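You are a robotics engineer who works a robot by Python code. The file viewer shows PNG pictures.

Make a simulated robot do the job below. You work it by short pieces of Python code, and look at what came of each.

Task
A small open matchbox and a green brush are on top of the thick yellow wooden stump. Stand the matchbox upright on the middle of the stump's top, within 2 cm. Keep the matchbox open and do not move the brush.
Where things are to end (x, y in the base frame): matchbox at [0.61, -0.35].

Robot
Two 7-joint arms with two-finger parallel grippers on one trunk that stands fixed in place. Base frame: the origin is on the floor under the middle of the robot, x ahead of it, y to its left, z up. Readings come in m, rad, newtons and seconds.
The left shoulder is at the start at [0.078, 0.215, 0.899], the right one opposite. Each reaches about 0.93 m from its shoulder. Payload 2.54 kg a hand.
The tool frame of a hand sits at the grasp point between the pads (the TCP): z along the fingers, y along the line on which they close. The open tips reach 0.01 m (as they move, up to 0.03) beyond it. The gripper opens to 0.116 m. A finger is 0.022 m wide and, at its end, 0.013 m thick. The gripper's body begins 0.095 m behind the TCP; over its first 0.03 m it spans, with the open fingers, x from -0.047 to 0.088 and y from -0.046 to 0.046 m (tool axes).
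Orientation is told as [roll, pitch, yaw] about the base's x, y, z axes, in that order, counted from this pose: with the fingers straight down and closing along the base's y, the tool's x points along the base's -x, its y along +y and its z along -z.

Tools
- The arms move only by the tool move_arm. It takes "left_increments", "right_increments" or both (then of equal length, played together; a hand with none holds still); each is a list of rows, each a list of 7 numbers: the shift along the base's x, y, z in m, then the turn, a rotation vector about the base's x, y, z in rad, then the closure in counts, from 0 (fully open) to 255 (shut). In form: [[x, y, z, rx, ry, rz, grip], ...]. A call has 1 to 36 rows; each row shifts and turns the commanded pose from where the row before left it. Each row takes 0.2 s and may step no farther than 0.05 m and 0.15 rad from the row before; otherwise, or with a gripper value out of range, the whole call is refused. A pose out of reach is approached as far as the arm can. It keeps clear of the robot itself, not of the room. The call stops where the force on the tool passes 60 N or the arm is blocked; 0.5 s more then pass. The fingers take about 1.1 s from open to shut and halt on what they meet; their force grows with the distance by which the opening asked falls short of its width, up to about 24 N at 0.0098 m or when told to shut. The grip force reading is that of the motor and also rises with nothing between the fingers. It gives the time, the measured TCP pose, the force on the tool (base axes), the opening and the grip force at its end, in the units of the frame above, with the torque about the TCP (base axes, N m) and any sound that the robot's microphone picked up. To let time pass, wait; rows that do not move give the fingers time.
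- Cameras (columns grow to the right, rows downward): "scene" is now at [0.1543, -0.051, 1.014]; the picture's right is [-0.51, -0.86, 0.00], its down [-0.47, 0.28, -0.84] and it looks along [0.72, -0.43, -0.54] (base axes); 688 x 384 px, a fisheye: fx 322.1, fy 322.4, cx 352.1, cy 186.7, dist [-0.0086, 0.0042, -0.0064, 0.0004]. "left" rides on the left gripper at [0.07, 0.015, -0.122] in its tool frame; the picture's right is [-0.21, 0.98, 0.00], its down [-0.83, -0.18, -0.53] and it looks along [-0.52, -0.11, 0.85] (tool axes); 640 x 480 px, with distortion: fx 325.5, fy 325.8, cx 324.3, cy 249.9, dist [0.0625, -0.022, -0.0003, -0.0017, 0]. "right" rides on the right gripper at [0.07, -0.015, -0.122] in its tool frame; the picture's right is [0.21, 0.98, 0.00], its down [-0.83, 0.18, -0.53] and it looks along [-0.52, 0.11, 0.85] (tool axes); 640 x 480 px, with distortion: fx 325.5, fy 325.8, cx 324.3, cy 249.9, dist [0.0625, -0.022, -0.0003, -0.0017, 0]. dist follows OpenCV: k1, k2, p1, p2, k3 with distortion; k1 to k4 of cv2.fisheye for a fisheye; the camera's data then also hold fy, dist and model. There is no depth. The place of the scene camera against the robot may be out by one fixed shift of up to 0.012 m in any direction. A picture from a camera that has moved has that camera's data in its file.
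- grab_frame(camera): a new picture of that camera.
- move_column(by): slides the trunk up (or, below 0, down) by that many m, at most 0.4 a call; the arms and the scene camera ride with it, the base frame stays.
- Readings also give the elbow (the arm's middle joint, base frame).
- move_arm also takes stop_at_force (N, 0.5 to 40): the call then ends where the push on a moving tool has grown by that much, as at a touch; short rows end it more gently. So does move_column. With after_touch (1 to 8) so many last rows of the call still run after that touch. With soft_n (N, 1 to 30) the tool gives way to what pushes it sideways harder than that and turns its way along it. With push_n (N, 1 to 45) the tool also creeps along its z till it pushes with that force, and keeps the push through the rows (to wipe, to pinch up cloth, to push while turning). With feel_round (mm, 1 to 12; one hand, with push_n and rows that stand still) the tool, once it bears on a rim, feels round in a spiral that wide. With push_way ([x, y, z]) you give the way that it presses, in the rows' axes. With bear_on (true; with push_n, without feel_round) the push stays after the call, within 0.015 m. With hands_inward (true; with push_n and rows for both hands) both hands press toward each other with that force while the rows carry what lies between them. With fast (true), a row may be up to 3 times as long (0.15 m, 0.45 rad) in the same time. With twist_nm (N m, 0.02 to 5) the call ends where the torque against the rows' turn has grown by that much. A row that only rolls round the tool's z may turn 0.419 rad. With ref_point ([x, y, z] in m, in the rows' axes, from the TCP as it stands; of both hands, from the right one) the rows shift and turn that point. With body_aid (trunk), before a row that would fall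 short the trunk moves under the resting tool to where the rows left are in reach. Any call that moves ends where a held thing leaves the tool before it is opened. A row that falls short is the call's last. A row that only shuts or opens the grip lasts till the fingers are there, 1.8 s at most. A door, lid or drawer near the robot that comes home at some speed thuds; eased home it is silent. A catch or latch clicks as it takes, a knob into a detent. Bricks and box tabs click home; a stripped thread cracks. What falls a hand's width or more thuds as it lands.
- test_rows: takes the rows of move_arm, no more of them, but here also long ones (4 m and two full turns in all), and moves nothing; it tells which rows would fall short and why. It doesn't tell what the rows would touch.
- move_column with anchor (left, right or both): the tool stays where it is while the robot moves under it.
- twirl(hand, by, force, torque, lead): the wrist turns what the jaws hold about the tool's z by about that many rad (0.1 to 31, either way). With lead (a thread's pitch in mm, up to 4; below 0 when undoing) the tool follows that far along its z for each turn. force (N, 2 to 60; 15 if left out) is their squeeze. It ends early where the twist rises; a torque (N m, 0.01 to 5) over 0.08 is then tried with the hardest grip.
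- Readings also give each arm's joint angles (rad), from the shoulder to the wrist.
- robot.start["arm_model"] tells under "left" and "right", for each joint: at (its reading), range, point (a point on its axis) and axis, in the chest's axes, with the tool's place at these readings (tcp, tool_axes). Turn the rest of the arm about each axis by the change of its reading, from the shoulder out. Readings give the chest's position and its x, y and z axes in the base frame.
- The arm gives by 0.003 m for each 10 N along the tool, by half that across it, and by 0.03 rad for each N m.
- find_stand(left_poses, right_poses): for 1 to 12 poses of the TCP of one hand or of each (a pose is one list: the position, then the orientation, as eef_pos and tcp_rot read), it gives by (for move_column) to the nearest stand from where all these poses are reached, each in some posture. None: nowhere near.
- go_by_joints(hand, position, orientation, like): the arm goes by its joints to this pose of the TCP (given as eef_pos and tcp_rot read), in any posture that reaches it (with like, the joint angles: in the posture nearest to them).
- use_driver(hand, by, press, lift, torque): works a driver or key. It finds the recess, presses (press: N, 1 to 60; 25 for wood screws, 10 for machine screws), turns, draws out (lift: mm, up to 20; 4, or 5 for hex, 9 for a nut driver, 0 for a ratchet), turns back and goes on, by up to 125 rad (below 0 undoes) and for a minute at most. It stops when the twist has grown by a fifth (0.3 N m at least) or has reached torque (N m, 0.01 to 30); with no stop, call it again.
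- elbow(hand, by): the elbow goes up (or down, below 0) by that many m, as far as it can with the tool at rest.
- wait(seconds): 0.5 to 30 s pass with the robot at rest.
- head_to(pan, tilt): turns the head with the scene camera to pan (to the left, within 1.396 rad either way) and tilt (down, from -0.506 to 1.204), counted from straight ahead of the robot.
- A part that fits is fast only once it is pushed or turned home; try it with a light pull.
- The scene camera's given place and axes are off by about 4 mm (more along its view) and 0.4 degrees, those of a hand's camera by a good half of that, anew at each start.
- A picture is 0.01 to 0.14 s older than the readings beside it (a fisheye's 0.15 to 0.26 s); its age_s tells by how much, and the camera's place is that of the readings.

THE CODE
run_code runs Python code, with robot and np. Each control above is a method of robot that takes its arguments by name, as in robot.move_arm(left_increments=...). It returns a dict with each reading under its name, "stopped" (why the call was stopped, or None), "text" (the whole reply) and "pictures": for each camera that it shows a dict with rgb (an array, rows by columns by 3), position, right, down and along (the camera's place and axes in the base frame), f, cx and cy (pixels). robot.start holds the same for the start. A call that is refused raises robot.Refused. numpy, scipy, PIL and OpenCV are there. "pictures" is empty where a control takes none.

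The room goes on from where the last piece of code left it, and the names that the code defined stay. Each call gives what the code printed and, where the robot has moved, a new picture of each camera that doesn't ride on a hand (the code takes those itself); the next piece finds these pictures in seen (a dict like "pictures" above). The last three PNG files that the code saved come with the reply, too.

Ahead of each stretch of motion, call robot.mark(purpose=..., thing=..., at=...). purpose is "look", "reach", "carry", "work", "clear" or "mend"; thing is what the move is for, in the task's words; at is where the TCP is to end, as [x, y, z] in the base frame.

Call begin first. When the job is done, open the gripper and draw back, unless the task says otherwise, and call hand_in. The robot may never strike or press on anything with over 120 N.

Request:
begin()

```text
The code runs in /workdir/runs/start0.
time: 0.0
left_eef_pos: [0.5782, -0.0096, 0.8108]
left_tcp_rot: [0.0, 0.001, -0.001]
left_ft_force: [0.4, 0.3, 0.3]
left_ft_torque: [0.01, 0.01, -0.04]
left_grip_width: 0.1163
left_gripper_force: 0.1
left_joint angles: [1.723, 0.234, -1.368, 1.332, 1.662, -1.834, 1.124]
left_elbow: [0.417, 0.2763, 0.9556]
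right_eef_pos: [0.4116, -0.4631, 0.7689]
right_tcp_rot: [0.001, 0.0, 0.002]
right_ft_force: [0.4, 0.7, 0.4]
right_ft_torque: [-0.01, -0.01, -0.03]
right_grip_width: 0.1161
right_gripper_force: 0.0
right_joint angles: [0.157, 1.747, 0.019, 1.916, 1.796, -1.677, 0.346]
right_elbow: [0.0889, -0.5597, 0.96]
trunk travel left (down, up): [-0.136, 0.153]
chest position: [0.0477, 0.0001, 0.8996]
chest axes: [[1.0, 0.0, 0.0], [0.0, 1.0, 0.0], [0.0, 0.0, 1.0]]
head pan, tilt: [-0.534, 0.574]
at 0 s; pictures: scene
```

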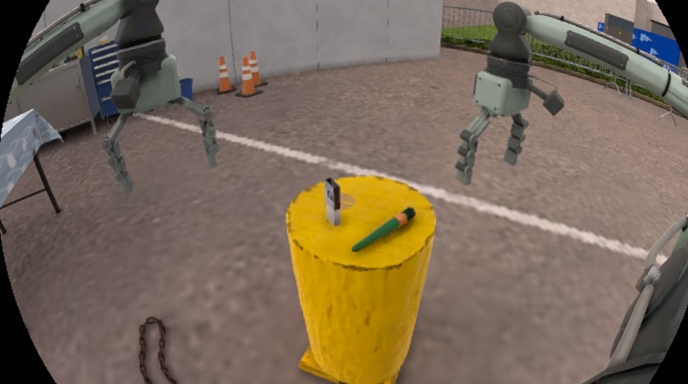

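```python
from PIL import Image
import cv2
print(robot.start.keys())
p=robot.start['pictures']['scene']
print({k:v for k,v in p.items() if k!='rgb'})
im=Image.fromarray(p['rgb']); im.crop((270,150,460,290)).resize((1330,980),Image.BICUBIC).save('crop.png')
P={}
for c in ['left','right']:
    r=robot.grab_frame(camera=c)
    P[c]=r['pictures'][c]
    print({k:v for k,v in P[c].items() if k!='rgb'})
    Image.fromarray(P[c]['rgb']).save(c+'.png')
print(robot.start['arm_model'])
```

```text
dict_keys(['stopped', 'text', 'time', 'left_eef_pos', 'left_tcp_rot', 'left_ft_force', 'left_ft_torque', 'left_grip_width', 'left_gripper_force', 'left_joint angles', 'left_elbow', 'right_eef_pos', 'right_tcp_rot', 'right_ft_force', 'right_ft_torque', 'right_grip_width', 'right_gripper_force', 'right_joint angles', 'right_elbow', 'trunk travel left (down, up)', 'chest position', 'chest axes', 'head pan, tilt', 'pictures', 'arm_model'])
{'position': array([ 0.1543, -0.051 ,  1.014 ]), 'right': array([-0.5087, -0.8609,  0.    ]), 'down': array([-0.467 ,  0.2759, -0.8401]), 'along': array([ 0.7233, -0.4274, -0.5425]), 'f': 322.1, 'cx': 352.1, 'cy': 186.7, 'fy': 322.4, 'dist': array([-0.0086,  0.0042, -0.0064,  0.0004]), 'model': 'fisheye', 'age_s': 0.177}
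{'position': array([0.507 , 0.0079, 0.9321]), 'right': array([2.147e-01, 9.767e-01, 9.000e-04]), 'down': array([ 0.826 , -0.182 ,  0.5336]), 'along': array([ 0.5212, -0.1139, -0.8458]), 'f': 325.5, 'cx': 324.3, 'cy': 249.9, 'fy': 325.8, 'dist': array([ 0.0625, -0.022 , -0.0003, -0.0017,  0.    ]), 'model': 'radial', 'age_s': 0.017}
{'position': array([ 0.3423, -0.4806,  0.8908]), 'right': array([-0.2145,  0.9768,  0.    ]), 'down': array([0.8256, 0.1813, 0.5343]), 'along': array([ 0.5219,  0.1146, -0.8453]), 'f': 325.5, 'cx': 324.3, 'cy': 249.9, 'fy': 325.8, 'dist': array([ 0.0625, -0.022 , -0.0003, -0.0017,  0.    ]), 'model': 'radial', 'age_s': 0.037}
{'left': {'at': [1.72299, 0.23475, -1.36886, 1.33186, 1.66225, -1.83486, 1.12434], 'range': [[-1.15192, 2.96706], [-0.40143, 2.56563], [-2.56563, 2.56563], [0.03491, 2.51327], [-2.86234, 2.86234], [-2.00713, 2.00713], [-3.00197, 3.00197]], 'point': [[0.03, 0.1506, 0.0], [0.03, 0.215, 0.0], [0.1309, 0.2394, 0.0155], [0.3704, 0.2774, 0.0562], [0.4335, 0.1917, 0.0864], [0.5298, -0.0097, 0.1468], [0.5298, -0.0097, 0.0918]], 'axis': [[0.0, -1.0, 0.0], [-0.1515, 0.0, 0.9885], [-0.9613, -0.2326, -0.1474], [0.1946, -0.1951, -0.9613], [-0.4168, 0.8707, -0.2611], [-0.902, -0.4318, 0.0], [0.0, 0.0, 1.0]], 'slides': [False, False, False, False, False, False, False], 'tcp': [0.5298, -0.0097, -0.0882], 'tool_axes': [[-1.0, -0.0001, 0.0], [-0.0001, 1.0, 0.0], [0.0, 0.0, -1.0]]}, 'right': {'at': [0.15778, 1.74742, 0.01937, 1.91602, 1.79682, -1.67779, 0.3454], 'range': [[-1.15192, 2.96706], [-0.40143, 2.56563], [-2.56563, 2.56563], [0.03491, 2.51327], [-2.86234, 2.86234], [-2.00713, 2.00713], [-3.00197, 3.00197]], 'point': [[0.03, -0.1506, 0.0], [0.03, -0.215, 0.0], [0.0271, -0.3184, 0.0182], [0.04, -0.5595, 0.0642], [0.148, -0.5414, 0.0803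], [0.3643, -0.4636, 0.105], [0.3643, -0.4636, 0.05]], 'axis': [[0.0, -1.0, 0.0], [-0.9876, 0.0, -0.1571], [-0.0276, -0.9845, 0.1735], [-0.1738, 0.1756, 0.969], [0.9357, 0.3363, 0.1069], [0.3383, -0.9411, 0.0], [0.0001, 0.0001, -1.0]], 'slides': [False, False, False, False, False, False, False], 'tcp': [0.3643, -0.4636, -0.13], 'tool_axes': [[-1.0, 0.0003, -0.0001], [0.0003, 1.0, 0.0001], [0.0001, 0.0001, -1.0]]}}
at 0 s; pictures: crop.png, left.png, right.png
```

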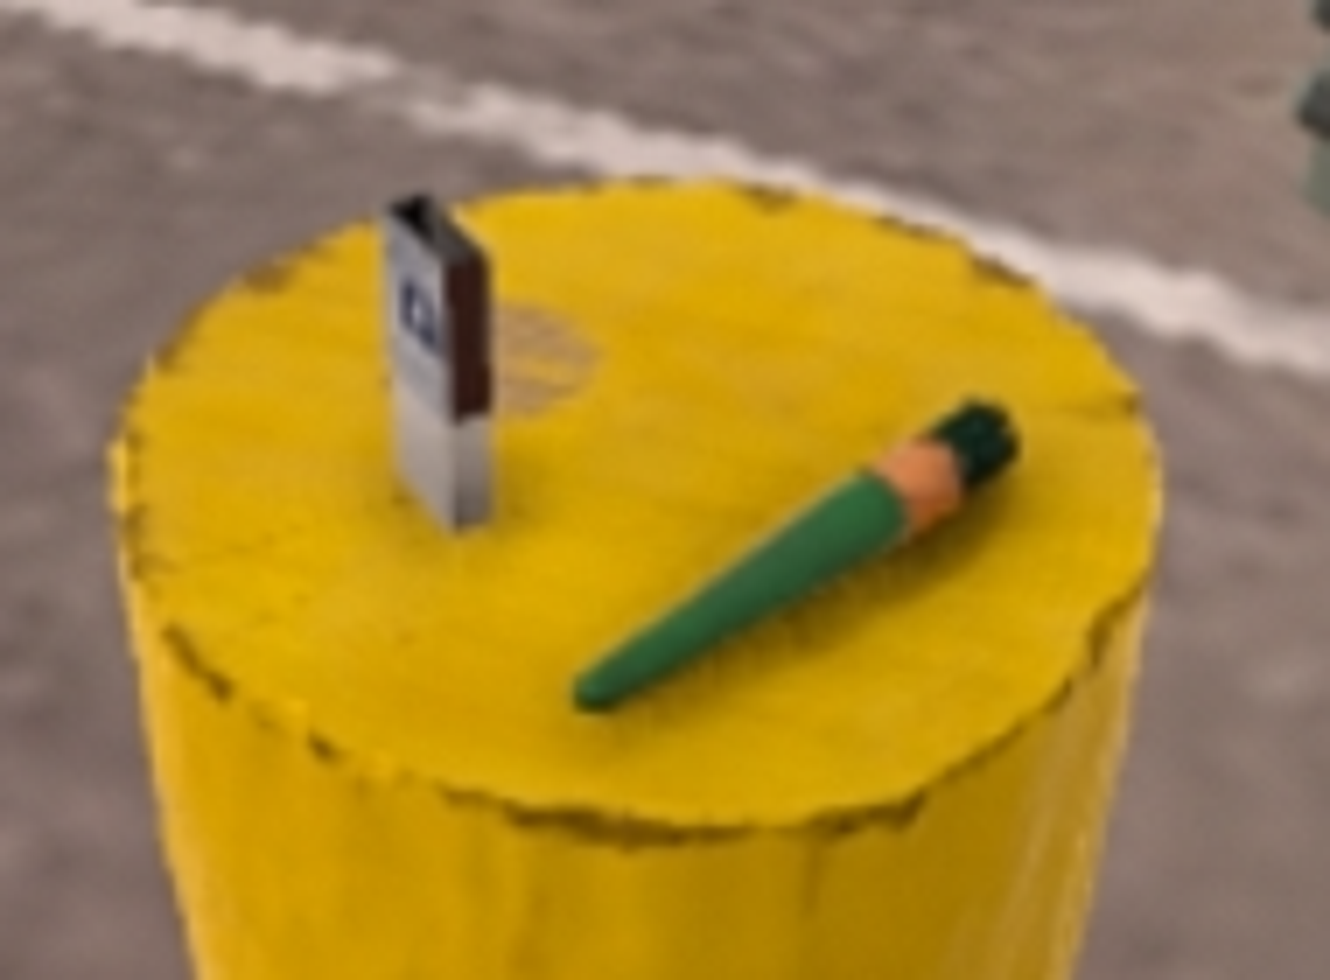

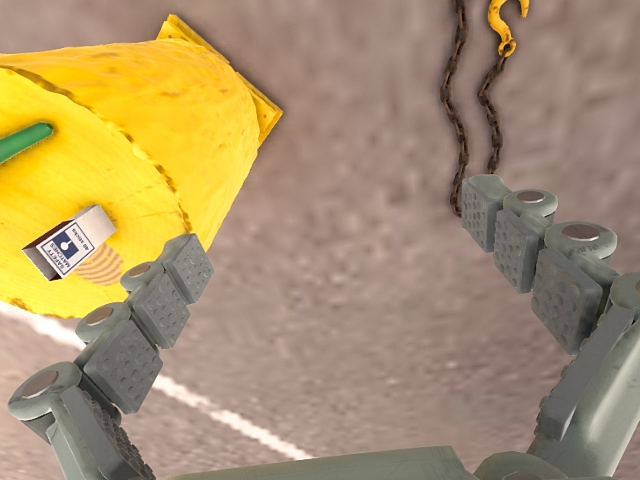

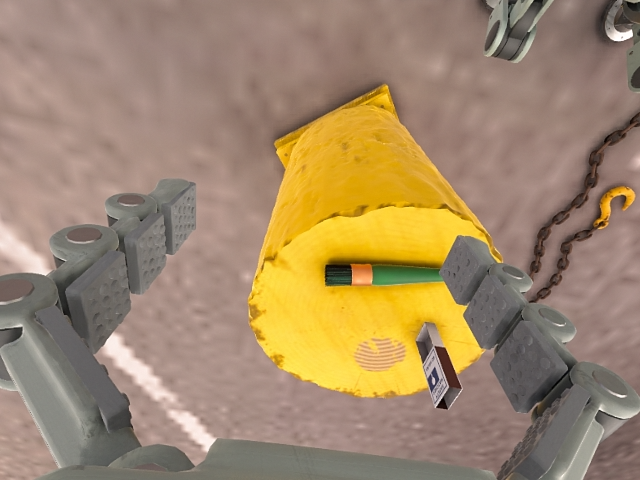

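```python
P['scene']=p
def crop(pic,box,s,name):
    im=Image.fromarray(pic['rgb']).crop(box); im=im.resize((im.width*s,im.height*s),Image.BICUBIC); im.save(name)
crop(P['left'],(10,190,130,300),9,'l.png')
crop(P['right'],(390,310,490,420),9,'r.png')
crop(P['scene'],(310,170,360,235),15,'s.png')
```

```text
at 0 s; pictures: l.png, r.png, s.png
```

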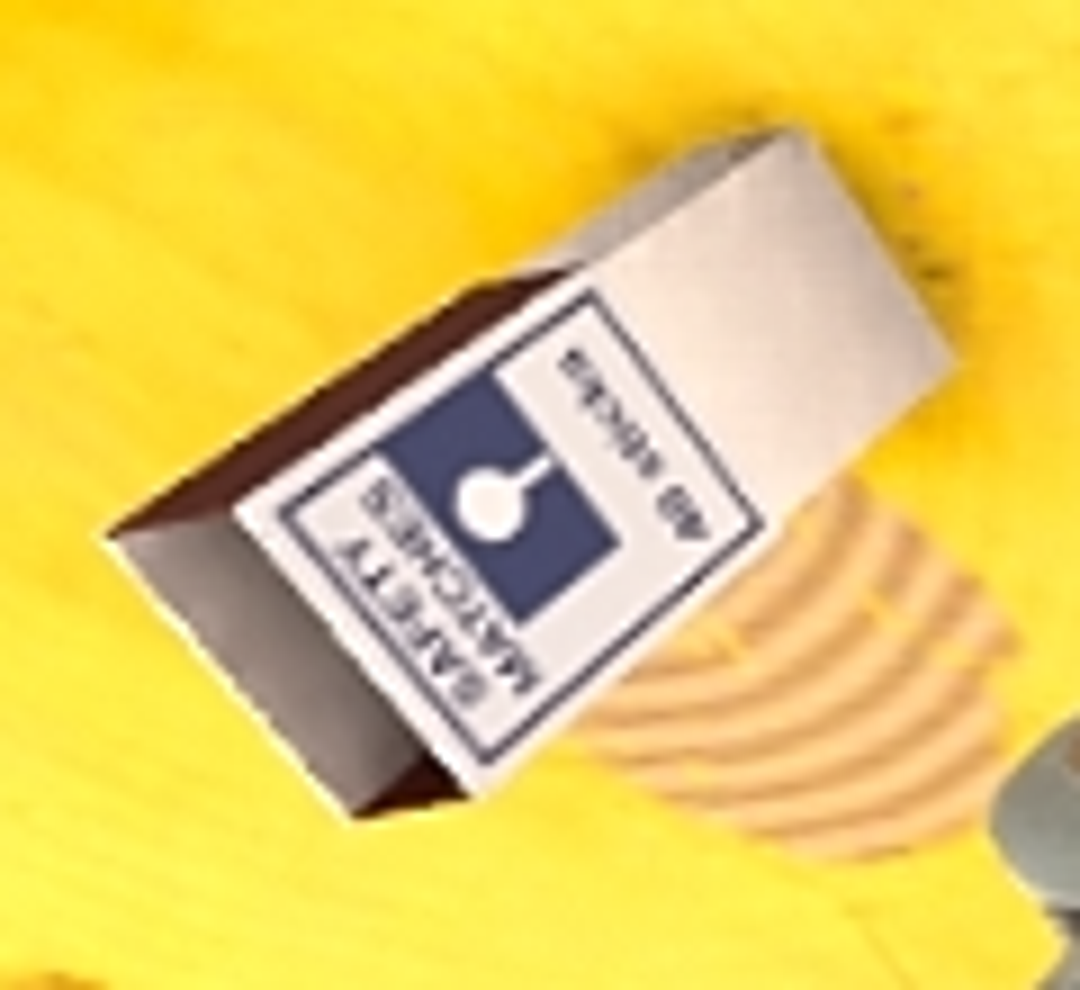

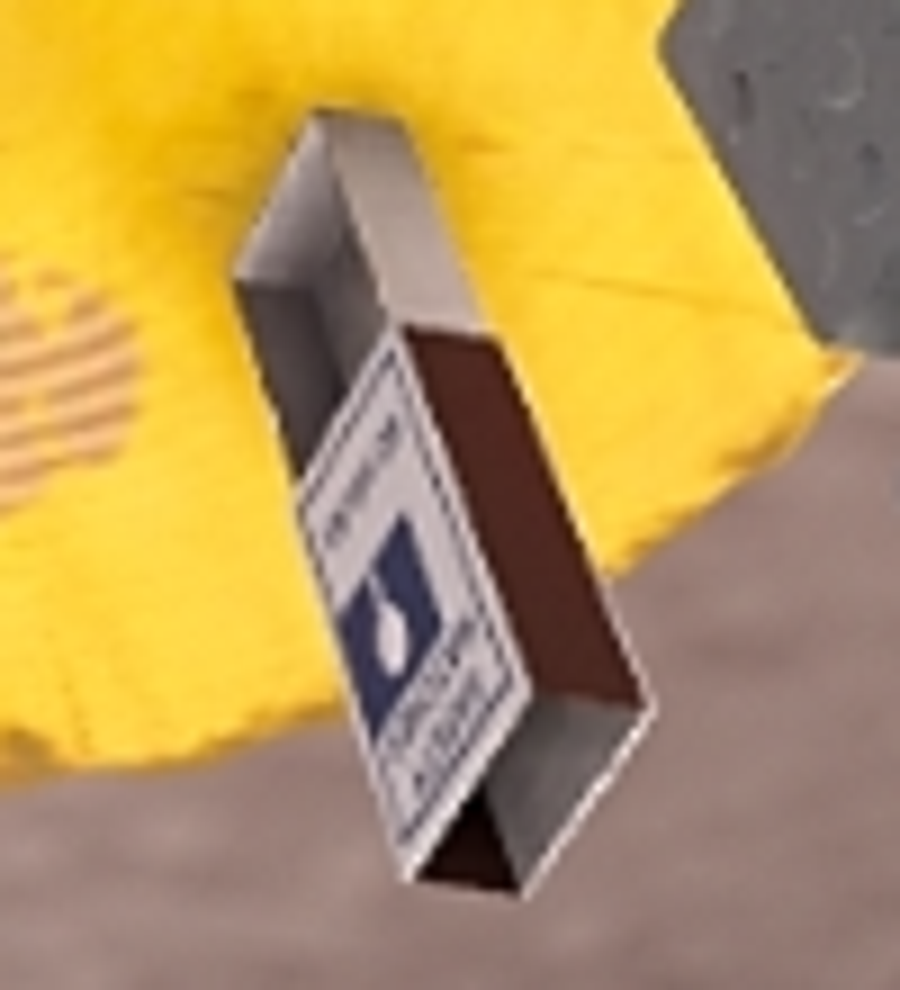

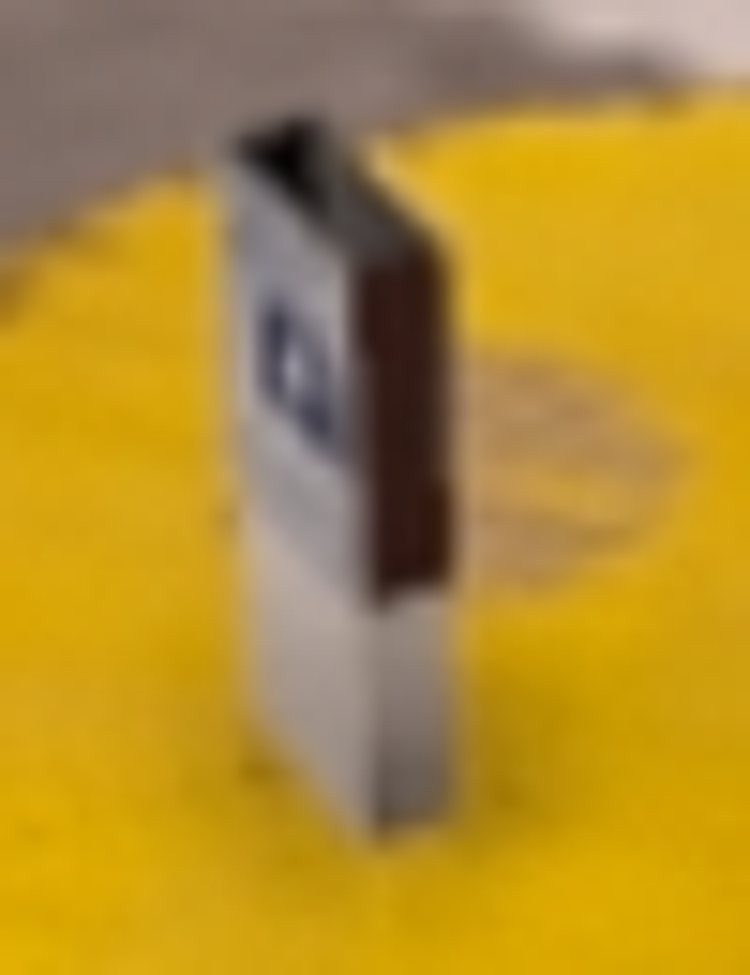

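```python
def ray(pic,u,v):
    K=np.array([[pic['f'],0,pic['cx']],[0,pic['fy'],pic['cy']],[0,0,1.]])
    pt=np.array([[[u,v]]],float)
    if pic['model']=='fisheye': q=cv2.fisheye.undistortPoints(pt,K,np.array(pic['dist'],float))[0,0]
    else: q=cv2.undistortPoints(pt,K,np.array(pic['dist'],float))[0,0]
    d=q[0]*pic['right']+q[1]*pic['down']+pic['along']
    return np.array(pic['position']),d/np.linalg.norm(d)
def proj(pic,X):
    X=np.atleast_2d(X)-pic['position']
    c=np.stack([X@pic['right'],X@pic['down'],X@pic['along']],1)
    K=np.array([[pic['f'],0,pic['cx']],[0,pic['fy'],pic['cy']],[0,0,1.]])
    if pic['model']=='fisheye': return cv2.fisheye.projectPoints(c[None],np.zeros(3),np.zeros(3),K,np.array(pic['dist'],float))[0][0]
    return cv2.projectPoints(c,np.zeros(3),np.zeros(3),K,np.array(pic['dist'],float))[0][:,0]
def tri(rs):
    A=np.zeros((3,3));b=np.zeros(3)
    for o,d in rs:
        M=np.eye(3)-np.outer(d,d);A+=M;b+=M@o
    X=np.linalg.solve(A,b)
    return X,[np.linalg.norm(np.cross(X-o,d)) for o,d in rs]
def onz(pic,u,v,z):
    o,d=ray(pic,u,v); return o+d*(z-o[2])/d[2]
L=lambda x,y:ray(P['left'],10+x/9-.5,190+y/9-.5)
R=lambda x,y:ray(P['right'],390+x/9-.5,310+y/9-.5)
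S=lambda x,y:ray(P['scene'],310+x/15-.5,170+y/15-.5)
np.set_printoptions(precision=4,suppress=True)
pts={'A':[L(103,538),R(530,690),S(448,245)],'B':[L(235,507),R(655,708),S(355,265)],'C':[L(475,798),R(522,897),S(222,135)],'D':[L(350,822),R(402,880),S(315,112)],'Bb':[L(800,125),R(403,118),S(375,845)]}
for k,v in pts.items():
    print(k,tri(v[:2]),tri(v))
print('Cb',tri([L(958,362),S(250,700)]))
print('Ab',tri([R(316,110),S(455,825)]))
print('sleeve low B',tri([L(585,265),R(500,338)]))
print('brush tip',tri([ray(P['left'],53,129),ray(P['scene'],352.3,249.5)]))
print('brush end',tri([ray(P['right'],325,275),ray(P['scene'],413,210)]))
```

```text
A (array([ 0.607 , -0.2909,  0.6772]), [np.float64(0.0014932447787865445), np.float64(0.001493244778786453)]) (array([ 0.6075, -0.2912,  0.6798]), [np.float64(0.003735208930254558), np.float64(0.0013319078910195327), np.float64(0.004459811855444866)])
B (array([ 0.6064, -0.2761,  0.6774]), [np.float64(0.0015012871558116052), np.float64(0.0015012871558118437)]) (array([ 0.6068, -0.2769,  0.6807]), [np.float64(0.00439465169711539), np.float64(0.0015805975857653583), np.float64(0.00546718275376446)])
C (array([ 0.6433, -0.2764,  0.6775]), [np.float64(0.0016791296903875823), np.float64(0.0016791296903876753)]) (array([ 0.6437, -0.2769,  0.6806]), [np.float64(0.0043790956402423855), np.float64(0.0014547449762556614), np.float64(0.00528604473633235)])
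D (array([ 0.6437, -0.2914,  0.6771]), [np.float64(0.001871655094518418), np.float64(0.001871655094518278)]) (array([ 0.6443, -0.2914,  0.6799]), [np.float64(0.004261985307899048), np.float64(0.0013466300440585076), np.float64(0.0048404229510284015)])
Bb (array([ 0.6077, -0.2766,  0.5834]), [np.float64(0.0017190001862034496), np.float64(0.0017190001862035678)]) (array([ 0.6081, -0.2772,  0.5866]), [np.float64(0.00411173572321387), np.float64(0.0013231811048150866), np.float64(0.0044536962221519575)])
Cb (array([ 0.6388, -0.2717,  0.5942]), [np.float64(0.0042446731297958356), np.float64(0.0042446731297957644)])
Ab (array([ 0.6093, -0.2911,  0.5877]), [np.float64(0.0014254579951159085), np.float64(0.0014254579951161253)])
sleeve low B (array([ 0.6066, -0.2765,  0.6241]), [np.float64(0.001480582472117087), np.float64(0.001480582472116956)])
brush tip (array([ 0.5257, -0.2685,  0.5935]), [np.float64(0.0039059701032748877), np.float64(0.0039059701032749753)])
brush end (array([ 0.5492, -0.4344,  0.6087]), [np.float64(0.0014066559827680695), np.float64(0.0014066559827682946)])
at 0 s; pictures: none, as the robot has not moved
```

```python
rim=[(248,305),(255,278),(266,258),(300,232),(335,216),(385,205),(420,205),(455,212),(480,232),(263,350),(290,372),(330,390),(370,397),(410,393),(470,365)]
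Q=np.array([onz(P['right'],u,v,0.583) for u,v in rim])
def fit(Q):
    A=np.c_[2*Q[:,:2],np.ones(len(Q))];s=np.linalg.lstsq(A,(Q[:,:2]**2).sum(1),rcond=None)[0]
    return s[:2],np.sqrt(s[2]+s[:2]@s[:2]),np.linalg.norm(Q[:,:2]-s[:2],axis=1)
print(fit(Q))
rim=[(112,460),(150,360),(260,268),(480,200),(700,178),(900,222),(1050,300),(1140,400),(1160,490),(1120,610),(1020,735),(900,815),(720,838),(530,825),(320,750),(170,635)]
Q2=np.array([onz(P['scene'],270+u/7-.5,150+v/7-.5,0.590) for u,v in rim]);print(fit(Q2))
print(onz(P['right'],325,275,0.597),onz(P['right'],440,275,0.592))
print(robot.find_stand(right_poses=[[0.625,-0.284,0.65,0,0,0],[0.61,-0.35,0.65,0,0,0],[0.625,-0.284,0.75,0,0,0]]))
print(robot.test_rows(right_increments=[[0.2134,0.179,0,0,0,0,150],[0,0,-0.13,0,0,0,150],[-0.015,-0.066,0,0,0,0,150]])['text'])
print(robot.test_rows(left_increments=[[0.047,-0.274,-0.04,0,0,0,150],[0,0,-0.13,0,0,0,150],[-0.015,-0.066,0,0,0,0,150]])['text'])
```

```text
(array([ 0.6201, -0.3491]), np.float64(0.1618472006917156), array([0.1655, 0.1642, 0.1645, 0.1593, 0.1579, 0.1596, 0.162 , 0.1652,
       0.1608, 0.1635, 0.1577, 0.1577, 0.1628, 0.1643, 0.1624]))
(array([ 0.6189, -0.3477]), np.float64(0.16220179047563824), array([0.1636, 0.1661, 0.1642, 0.1558, 0.1635, 0.1626, 0.1638, 0.1639,
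       0.161 , 0.1569, 0.1617, 0.1684, 0.1639, 0.1613, 0.1581, 0.1598]))
[ 0.556  -0.4329  0.597 ] [ 0.5315 -0.3047  0.592 ]
{'stopped': None, 'text': 'by: 0.0', 'by': 0.0, 'pictures': {}}
every row is in reach
left hand would fall short: row 1, 2, 3 (row 1: joint 2 at its end (1 is at the shoulder); short by 0.092 m and 0.0 rad; no clear posture reaches the last pose from here; with body_aid the robot looks for a place from which the rows are in reach)
at 0 s; pictures: scene
```

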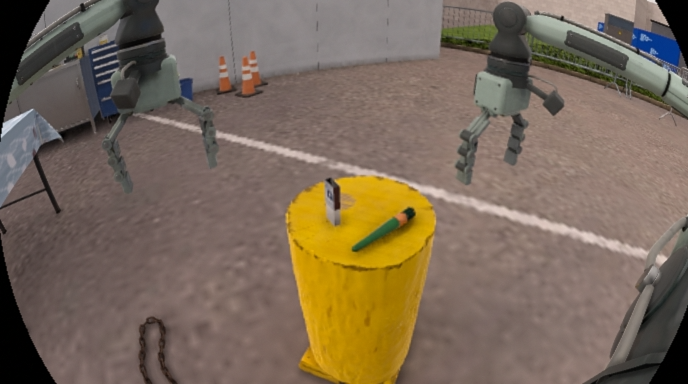

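```python
def path(way,n,g0,g1):
    # smooth Bezier path through control points, eased at both ends
    from math import comb
    way=np.array(way,float);k=len(way)-1
    t=np.linspace(0,1,n+1);s=t*t*(3-2*t)
    X=sum(comb(k,i)*((s**i*(1-s)**(k-i))[:,None])*way[i] for i in range(k+1))
    return [[*map(float,d),0,0,0,float(round(g0+(g1-g0)*tt))] for d,tt in zip(np.diff(X,axis=0),t[1:])]
cur=np.array(robot.start['right_eef_pos'])
pre=np.array([0.625,-0.284,0.735])
robot.mark(purpose='reach',thing='matchbox',at=pre.tolist())
r=robot.move_arm(right_increments=path([cur,[0.60,-0.305,0.78],pre],12,0,145))
print(r['text'])
g=robot.grab_frame(camera='right')['pictures']['right'];P['r2']=g
im=g['rgb'].copy()
box=np.array([[0.607,-0.2911,0.6773],[0.6066,-0.2762,0.6773],[0.6435,-0.2763,0.6773],[0.6436,-0.2913,0.6773],[0.6077,-0.2766,0.5834]])
print(proj(g,box))
Image.fromarray(im).resize((1280,960),Image.BICUBIC).save('r2.png')
```

```text
time: 2.8
left_eef_pos: [0.5783, -0.0095, 0.8107]
left_tcp_rot: [0.0, 0.001, -0.001]
left_ft_force: [1.0, -0.7, -0.9]
left_ft_torque: [0.0, 0.0, -0.03]
left_grip_width: 0.1163
left_gripper_force: 0.0
left_joint angles: [1.723, 0.234, -1.368, 1.332, 1.662, -1.834, 1.124]
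left_elbow: [0.417, 0.2763, 0.9556]
right_eef_pos: [0.6276, -0.2838, 0.7345]
right_tcp_rot: [-0.005, -0.003, -0.001]
right_ft_force: [-0.3, -0.2, 0.0]
right_ft_torque: [-0.01, -0.01, -0.01]
right_grip_width: 0.05
right_gripper_force: 0.0
right_joint angles: [-0.951, 2.512, 0.726, 1.381, 2.157, -1.281, 0.45]
right_elbow: [0.3226, -0.409, 1.0545]
right joints allow a turn about the tool's z of: [2.618, -3.491]
trunk travel left (down, up): [-0.136, 0.153]
chest position: [0.0477, 0.0001, 0.8996]
chest axes: [[1.0, 0.0, -0.0001], [0.0, 1.0, -0.0001], [0.0001, 0.0001, 1.0]]
head pan, tilt: [-0.534, 0.574]
[[319.5558 153.1701]
 [346.3628 158.3602]
 [331.0949 217.6919]
 [306.8257 213.0148]
 [339.2209 123.7716]]
at 3 s; pictures: scene, r2.png
```

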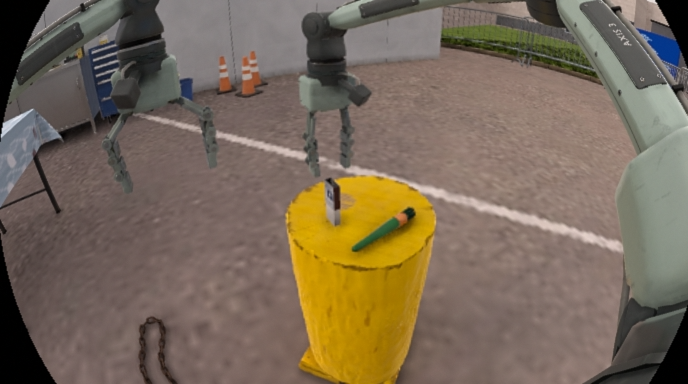

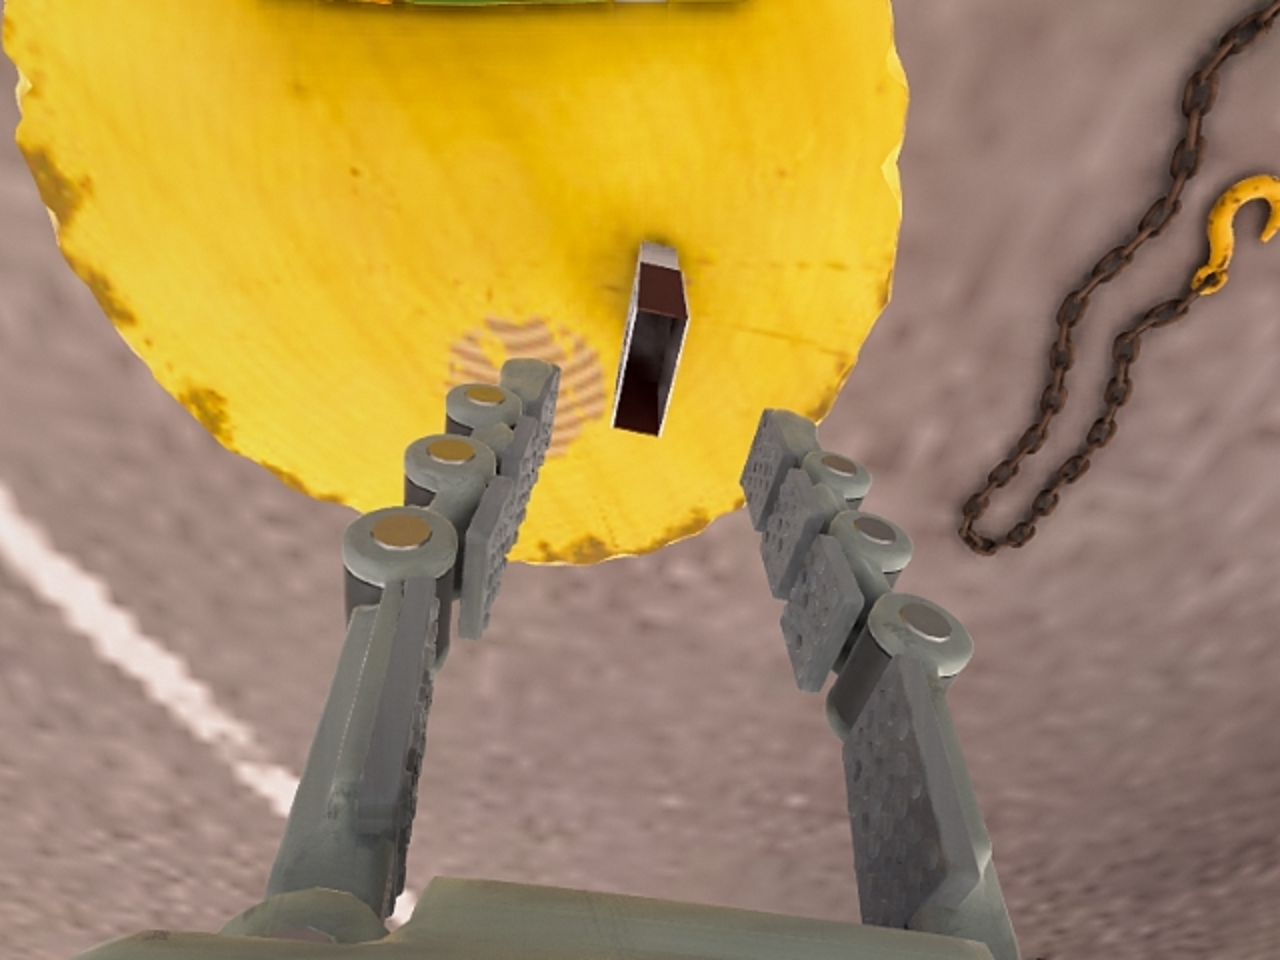

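```python
g=P['r2'];tcp=np.array(r['right_eef_pos'])
for dz in [0.02,0.025,0.03]:
    a=onz(g,560/2-.5,366/2-.5,tcp[2]-dz);b=onz(g,765/2-.5,410/2-.5,tcp[2]-dz)
    print(dz,a-tcp,b-tcp)
C=np.array([onz(g,u/2-.5,v/2-.5,0.6773) for u,v in [(636,307),(689,319),(660,436),(612,427)]]);print(C,C.mean(0))
for k,(u,v) in zip(['A','B','C','D','Bb'],[(636,307),(689,319),(660,436),(612,427),(676,249)]):
    print(k,tri([ray(g,u/2-.5,v/2-.5),pts[k][1]]))
crop(g,(220,100,440,300),5,'r2c.png')
```

```text
0.02 [-0.0143 -0.0239 -0.02  ] [-0.014   0.0246 -0.02  ]
0.025 [-0.0123 -0.0242 -0.025 ] [-0.012  0.026 -0.025]
0.03 [-0.0103 -0.0245 -0.03  ] [-0.0099  0.0274 -0.03  ]
[[ 0.6072 -0.2922  0.6773]
 [ 0.6072 -0.2774  0.6773]
 [ 0.6436 -0.2773  0.6773]
 [ 0.6438 -0.2921  0.6773]] [ 0.6254 -0.2848  0.6773]
A (array([ 0.6066, -0.2923,  0.6792]), [np.float64(3.4486866542992663e-05), np.float64(3.448686654287477e-05)])
B (array([ 0.6066, -0.2775,  0.6792]), [np.float64(0.00018223047583461723), np.float64(0.00018223047583464786)])
C (array([ 0.6427, -0.2778,  0.6797]), [np.float64(0.00028309471930649166), np.float64(0.00028309471930631184)])
D (array([ 0.6432, -0.2925,  0.6793]), [np.float64(0.0004677604290135198), np.float64(0.00046776042901358345)])
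Bb (array([ 0.6078, -0.2781,  0.5857]), [np.float64(7.076132261971391e-05), np.float64(7.076132261971063e-05)])
at 3 s; pictures: r2c.png
```

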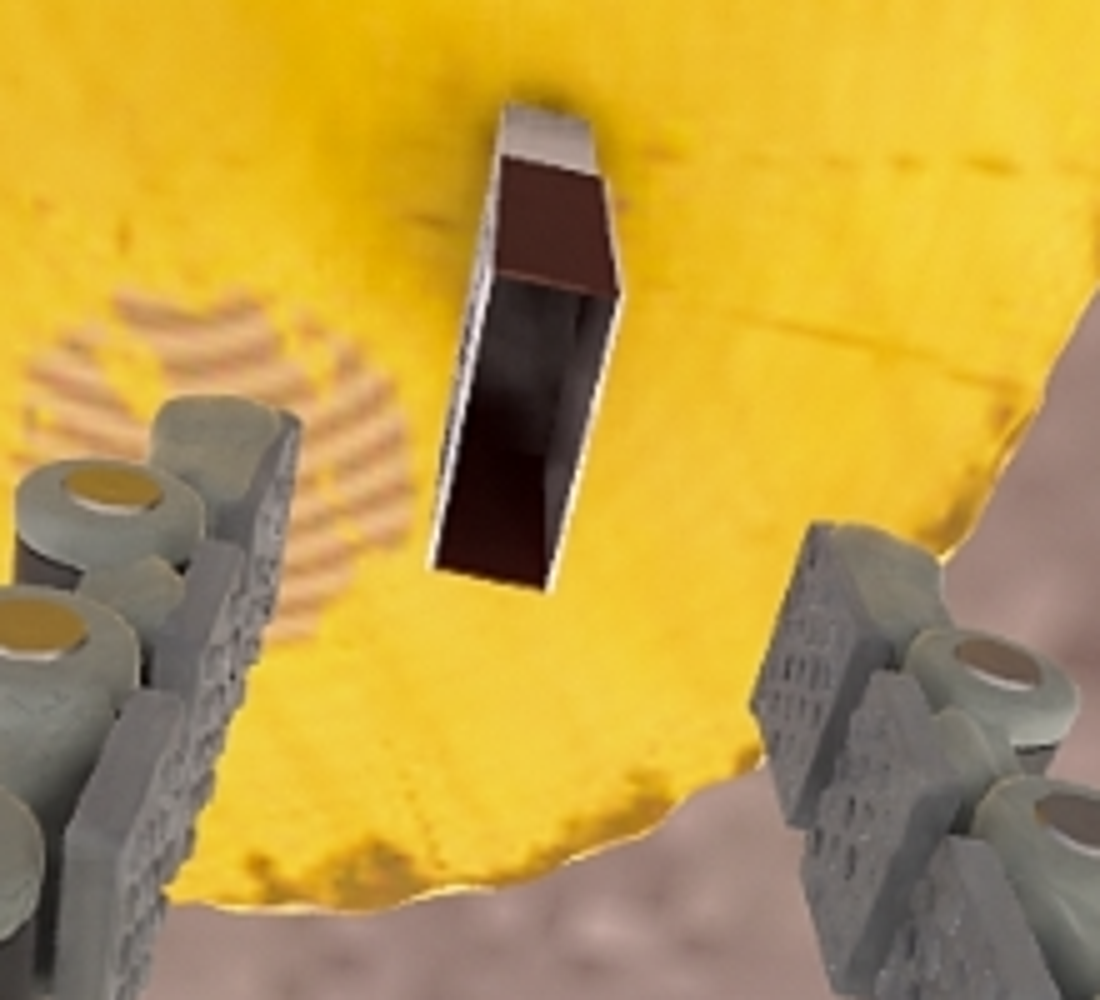

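```python
gr=np.array([0.624,-0.2853,0.652])
robot.mark(purpose='reach',thing='matchbox',at=gr.tolist())
rows=path([pre,gr],7,145,170)+[[0,0,0,0,0,0,c] for c in (190,208,222,233,233,233)]
r=robot.move_arm(right_increments=rows)
def show(r): print(r['stopped'],'\n'.join(l for l in r['text'].split('\n') if not l.startswith(('left','chest','head','trunk'))))
show(r)
g=robot.grab_frame(camera='right')['pictures']['right'];P['r3']=g
Image.fromarray(g['rgb']).resize((1280,960),Image.BICUBIC).save('r3.png')
crop(robot.grab_frame(camera='left')['pictures']['left'],(0,140,200,340),5,'l3.png')
crop(robot.grab_frame(camera='scene')['pictures']['scene'],(270,120,460,290),6,'s3.png')
```

```text
None time: 6.4
right_eef_pos: [0.6266, -0.2854, 0.6515]
right_tcp_rot: [0.0, -0.001, -0.001]
right_ft_force: [-0.6, -0.3, -0.3]
right_mean force: [-0.21, 0.07, 0.08]
right_ft_torque: [0.01, 0.0, -0.01]
right_grip_width: 0.0153
right_gripper_force: 10.6
right_joint angles: [-1.077, 2.51, 0.693, 1.405, 2.103, -1.129, 0.475]
right_elbow: [0.3417, -0.4107, 1.0229]
right joints allow a turn about the tool's z of: [2.443, -3.491]
at 6 s; pictures: scene, r3.png, l3.png, s3.png
```

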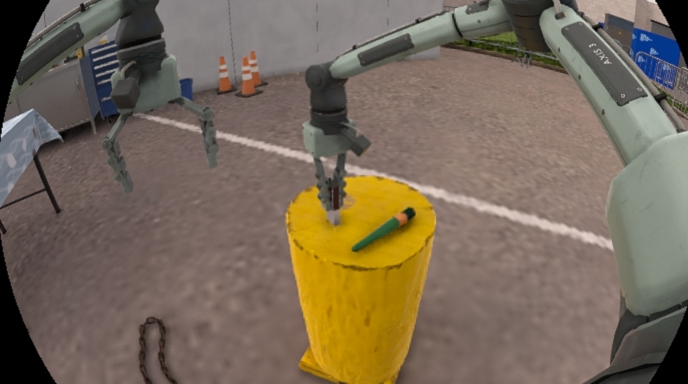

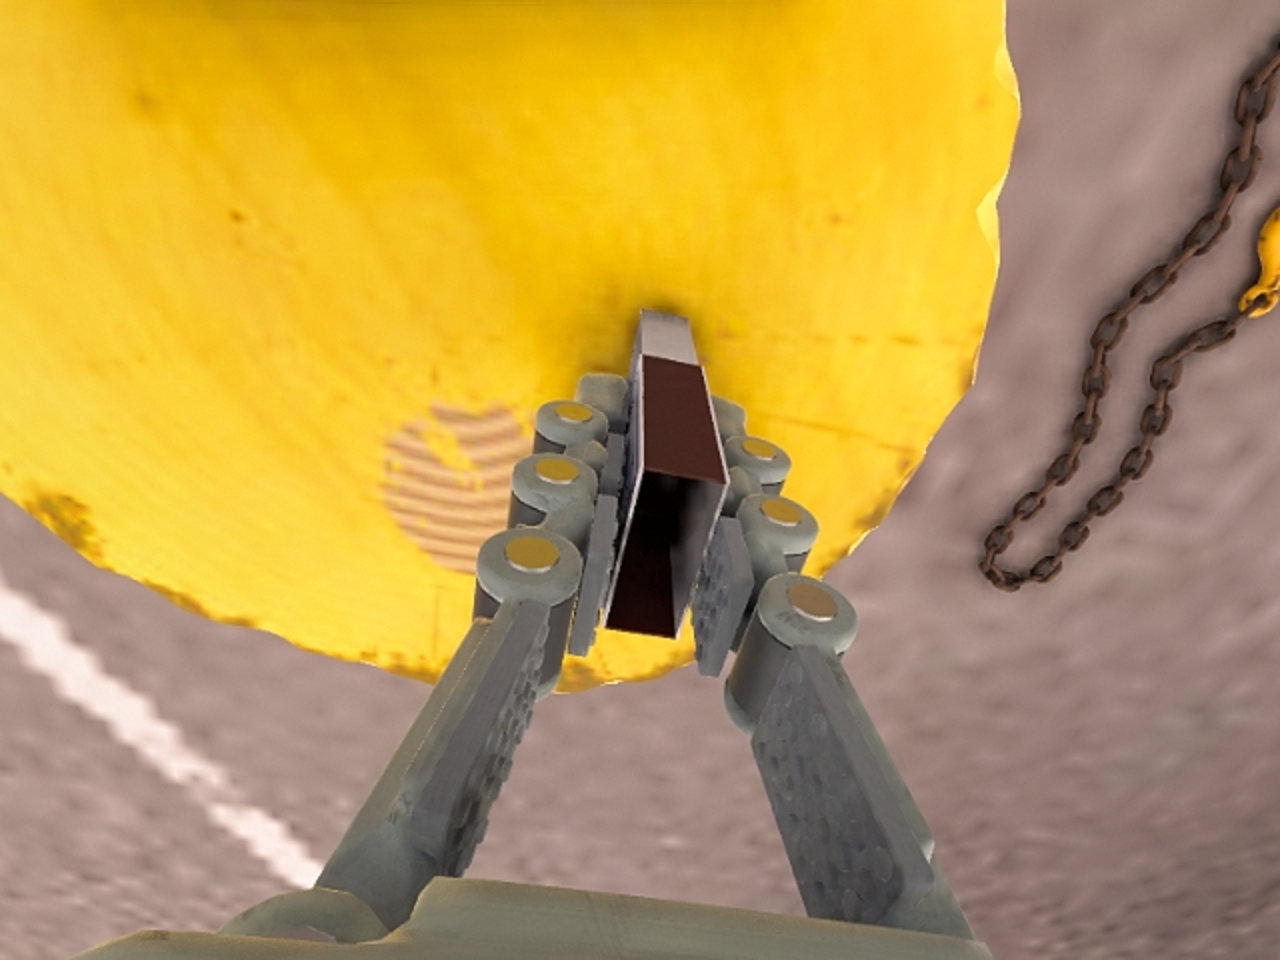

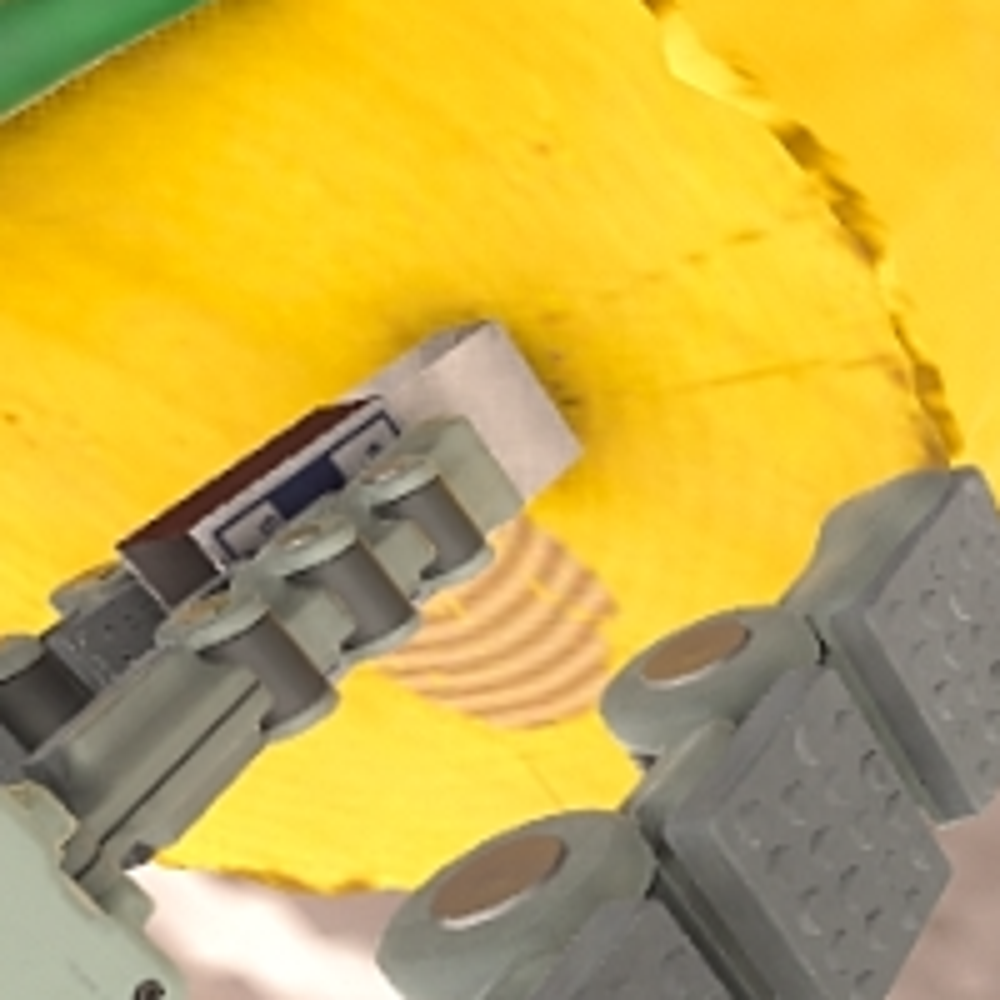

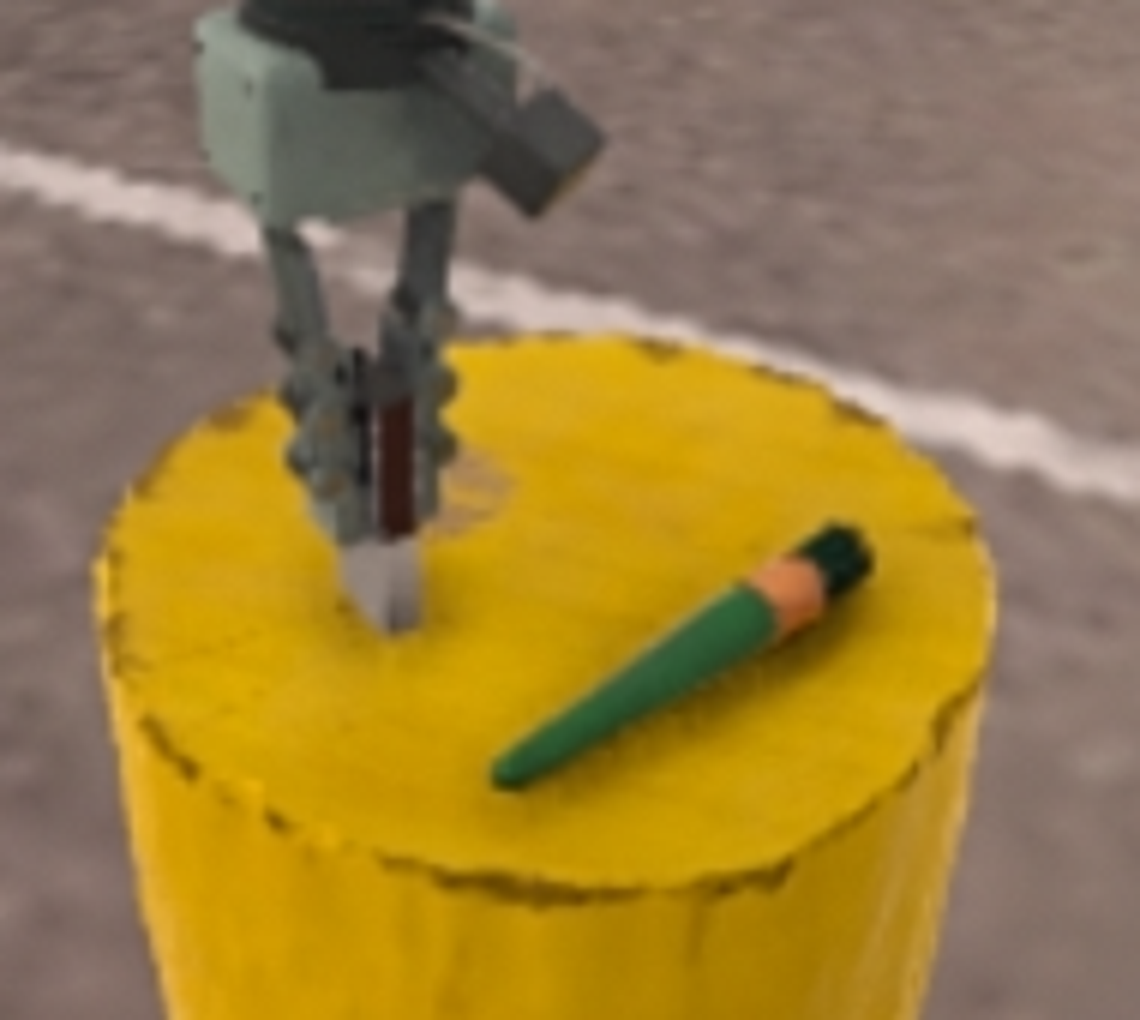

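```python
pl=gr+np.array([-0.012,-0.0648,0])
robot.mark(purpose='carry',thing='matchbox',at=pl.tolist())
up=np.array([0,0,0.032])
rows=path([gr,gr+up,pl+up,pl+[0,0,0.003]],11,233,233)
r=robot.move_arm(right_increments=rows)
show(r)
g=robot.grab_frame(camera='right')['pictures']['right'];P['r4']=g
Image.fromarray(g['rgb']).resize((1280,960),Image.BICUBIC).save('r3.png')
crop(robot.grab_frame(camera='scene')['pictures']['scene'],(270,120,460,290),6,'s3.png')
```

```text
None time: 8.9
right_eef_pos: [0.6117, -0.3495, 0.6553]
right_tcp_rot: [0.0, -0.001, -0.001]
right_ft_force: [-0.7, 0.1, -0.4]
right_ft_torque: [-0.01, -0.01, 0.0]
right_grip_width: 0.0153
right_gripper_force: 9.8
right_joint angles: [-1.038, 2.386, 0.656, 1.408, 2.073, -1.155, 0.367]
right_elbow: [0.3141, -0.4467, 1.0188]
right joints allow a turn about the tool's z of: [2.793, -3.316]
at 9 s; pictures: scene, r3.png, s3.png
```

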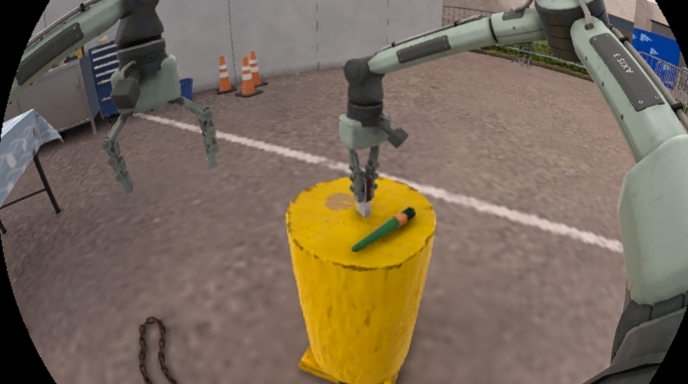

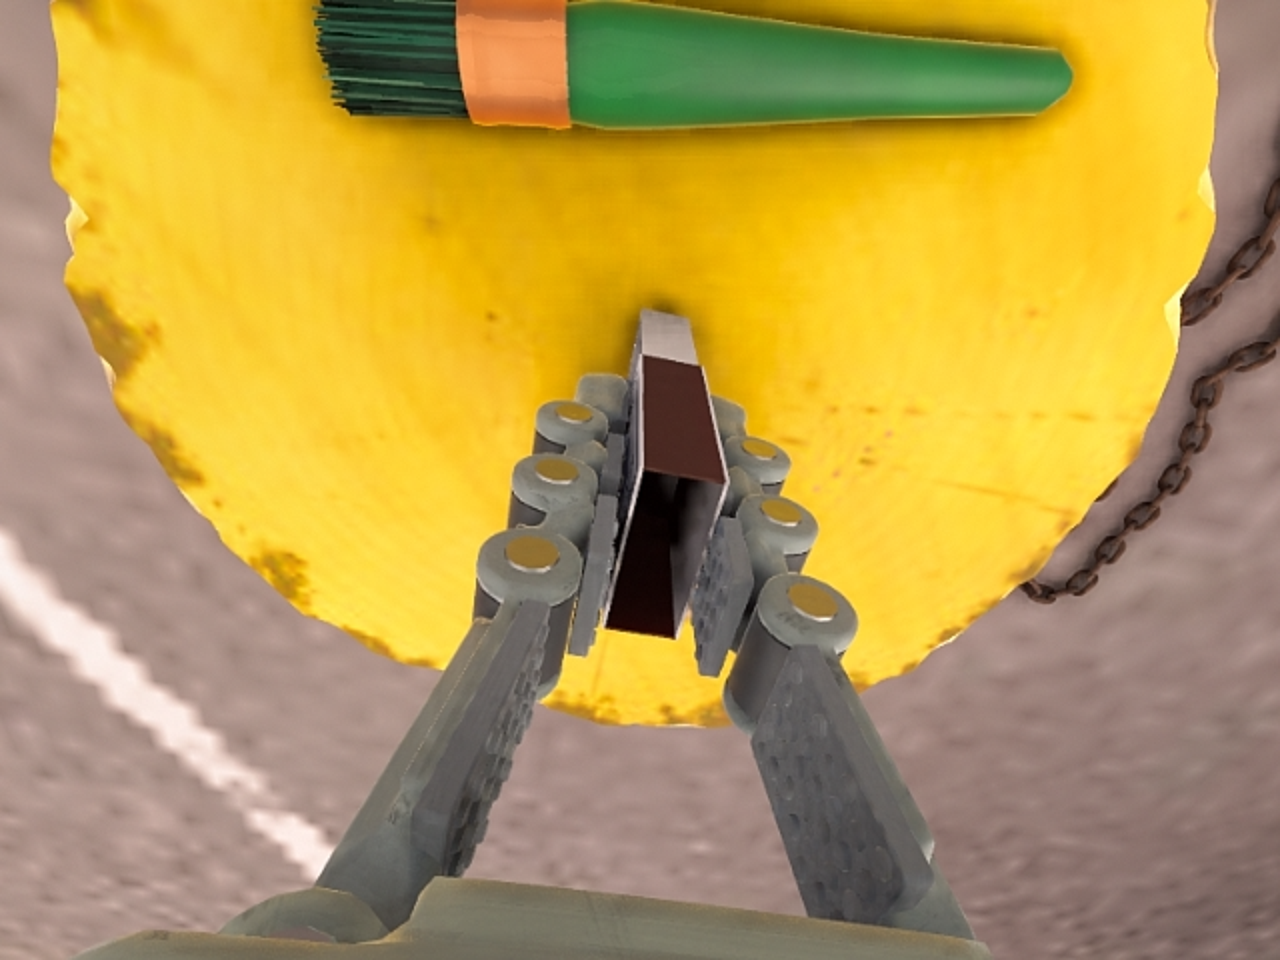

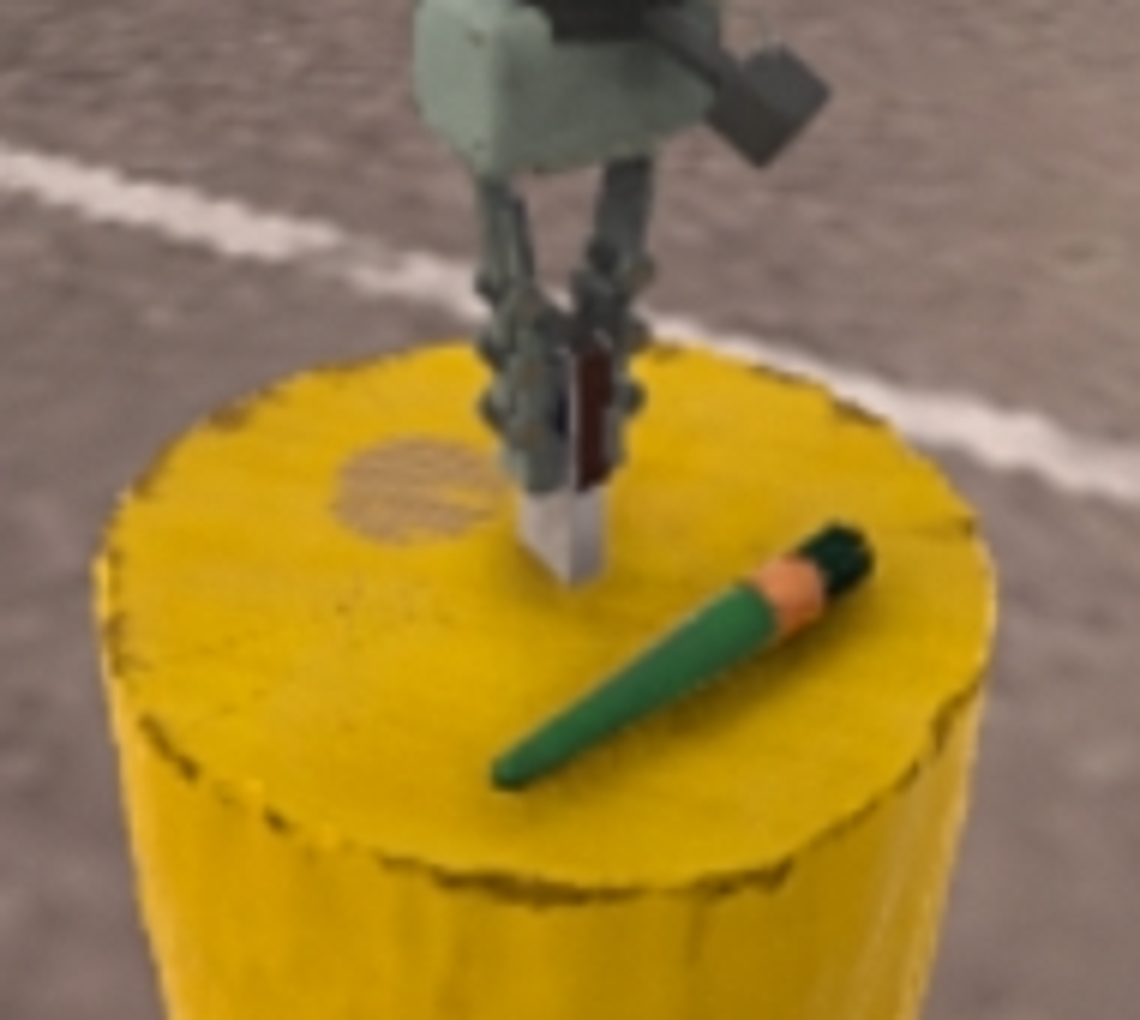

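```python
rows=[[0,0,-d,0,0,0,233] for d in (0.0012,0.001,0.0008,0.0006,0.0004,0.0003)]+[[0,0,0,0,0,0,233]]*3
r=robot.move_arm(right_increments=rows,stop_at_force=1.5)
show(r)
g=robot.grab_frame(camera='right')['pictures']['right'];P['r5']=g
Image.fromarray(g['rgb']).resize((1280,960),Image.BICUBIC).save('r3.png')
```

```text
None time: 10.9
right_eef_pos: [0.6133, -0.3507, 0.651]
right_tcp_rot: [0.0, -0.001, -0.001]
right_ft_force: [-0.2, -0.3, -0.2]
right_mean force: [-0.44, 0.35, -0.28]
right_ft_torque: [-0.02, -0.01, -0.02]
right_grip_width: 0.0153
right_gripper_force: 10.1
right_joint angles: [-1.045, 2.386, 0.654, 1.407, 2.072, -1.148, 0.367]
right_elbow: [0.3139, -0.4459, 1.0182]
right joints allow a turn about the tool's z of: [2.793, -3.316]
at 11 s; pictures: scene, r3.png
```

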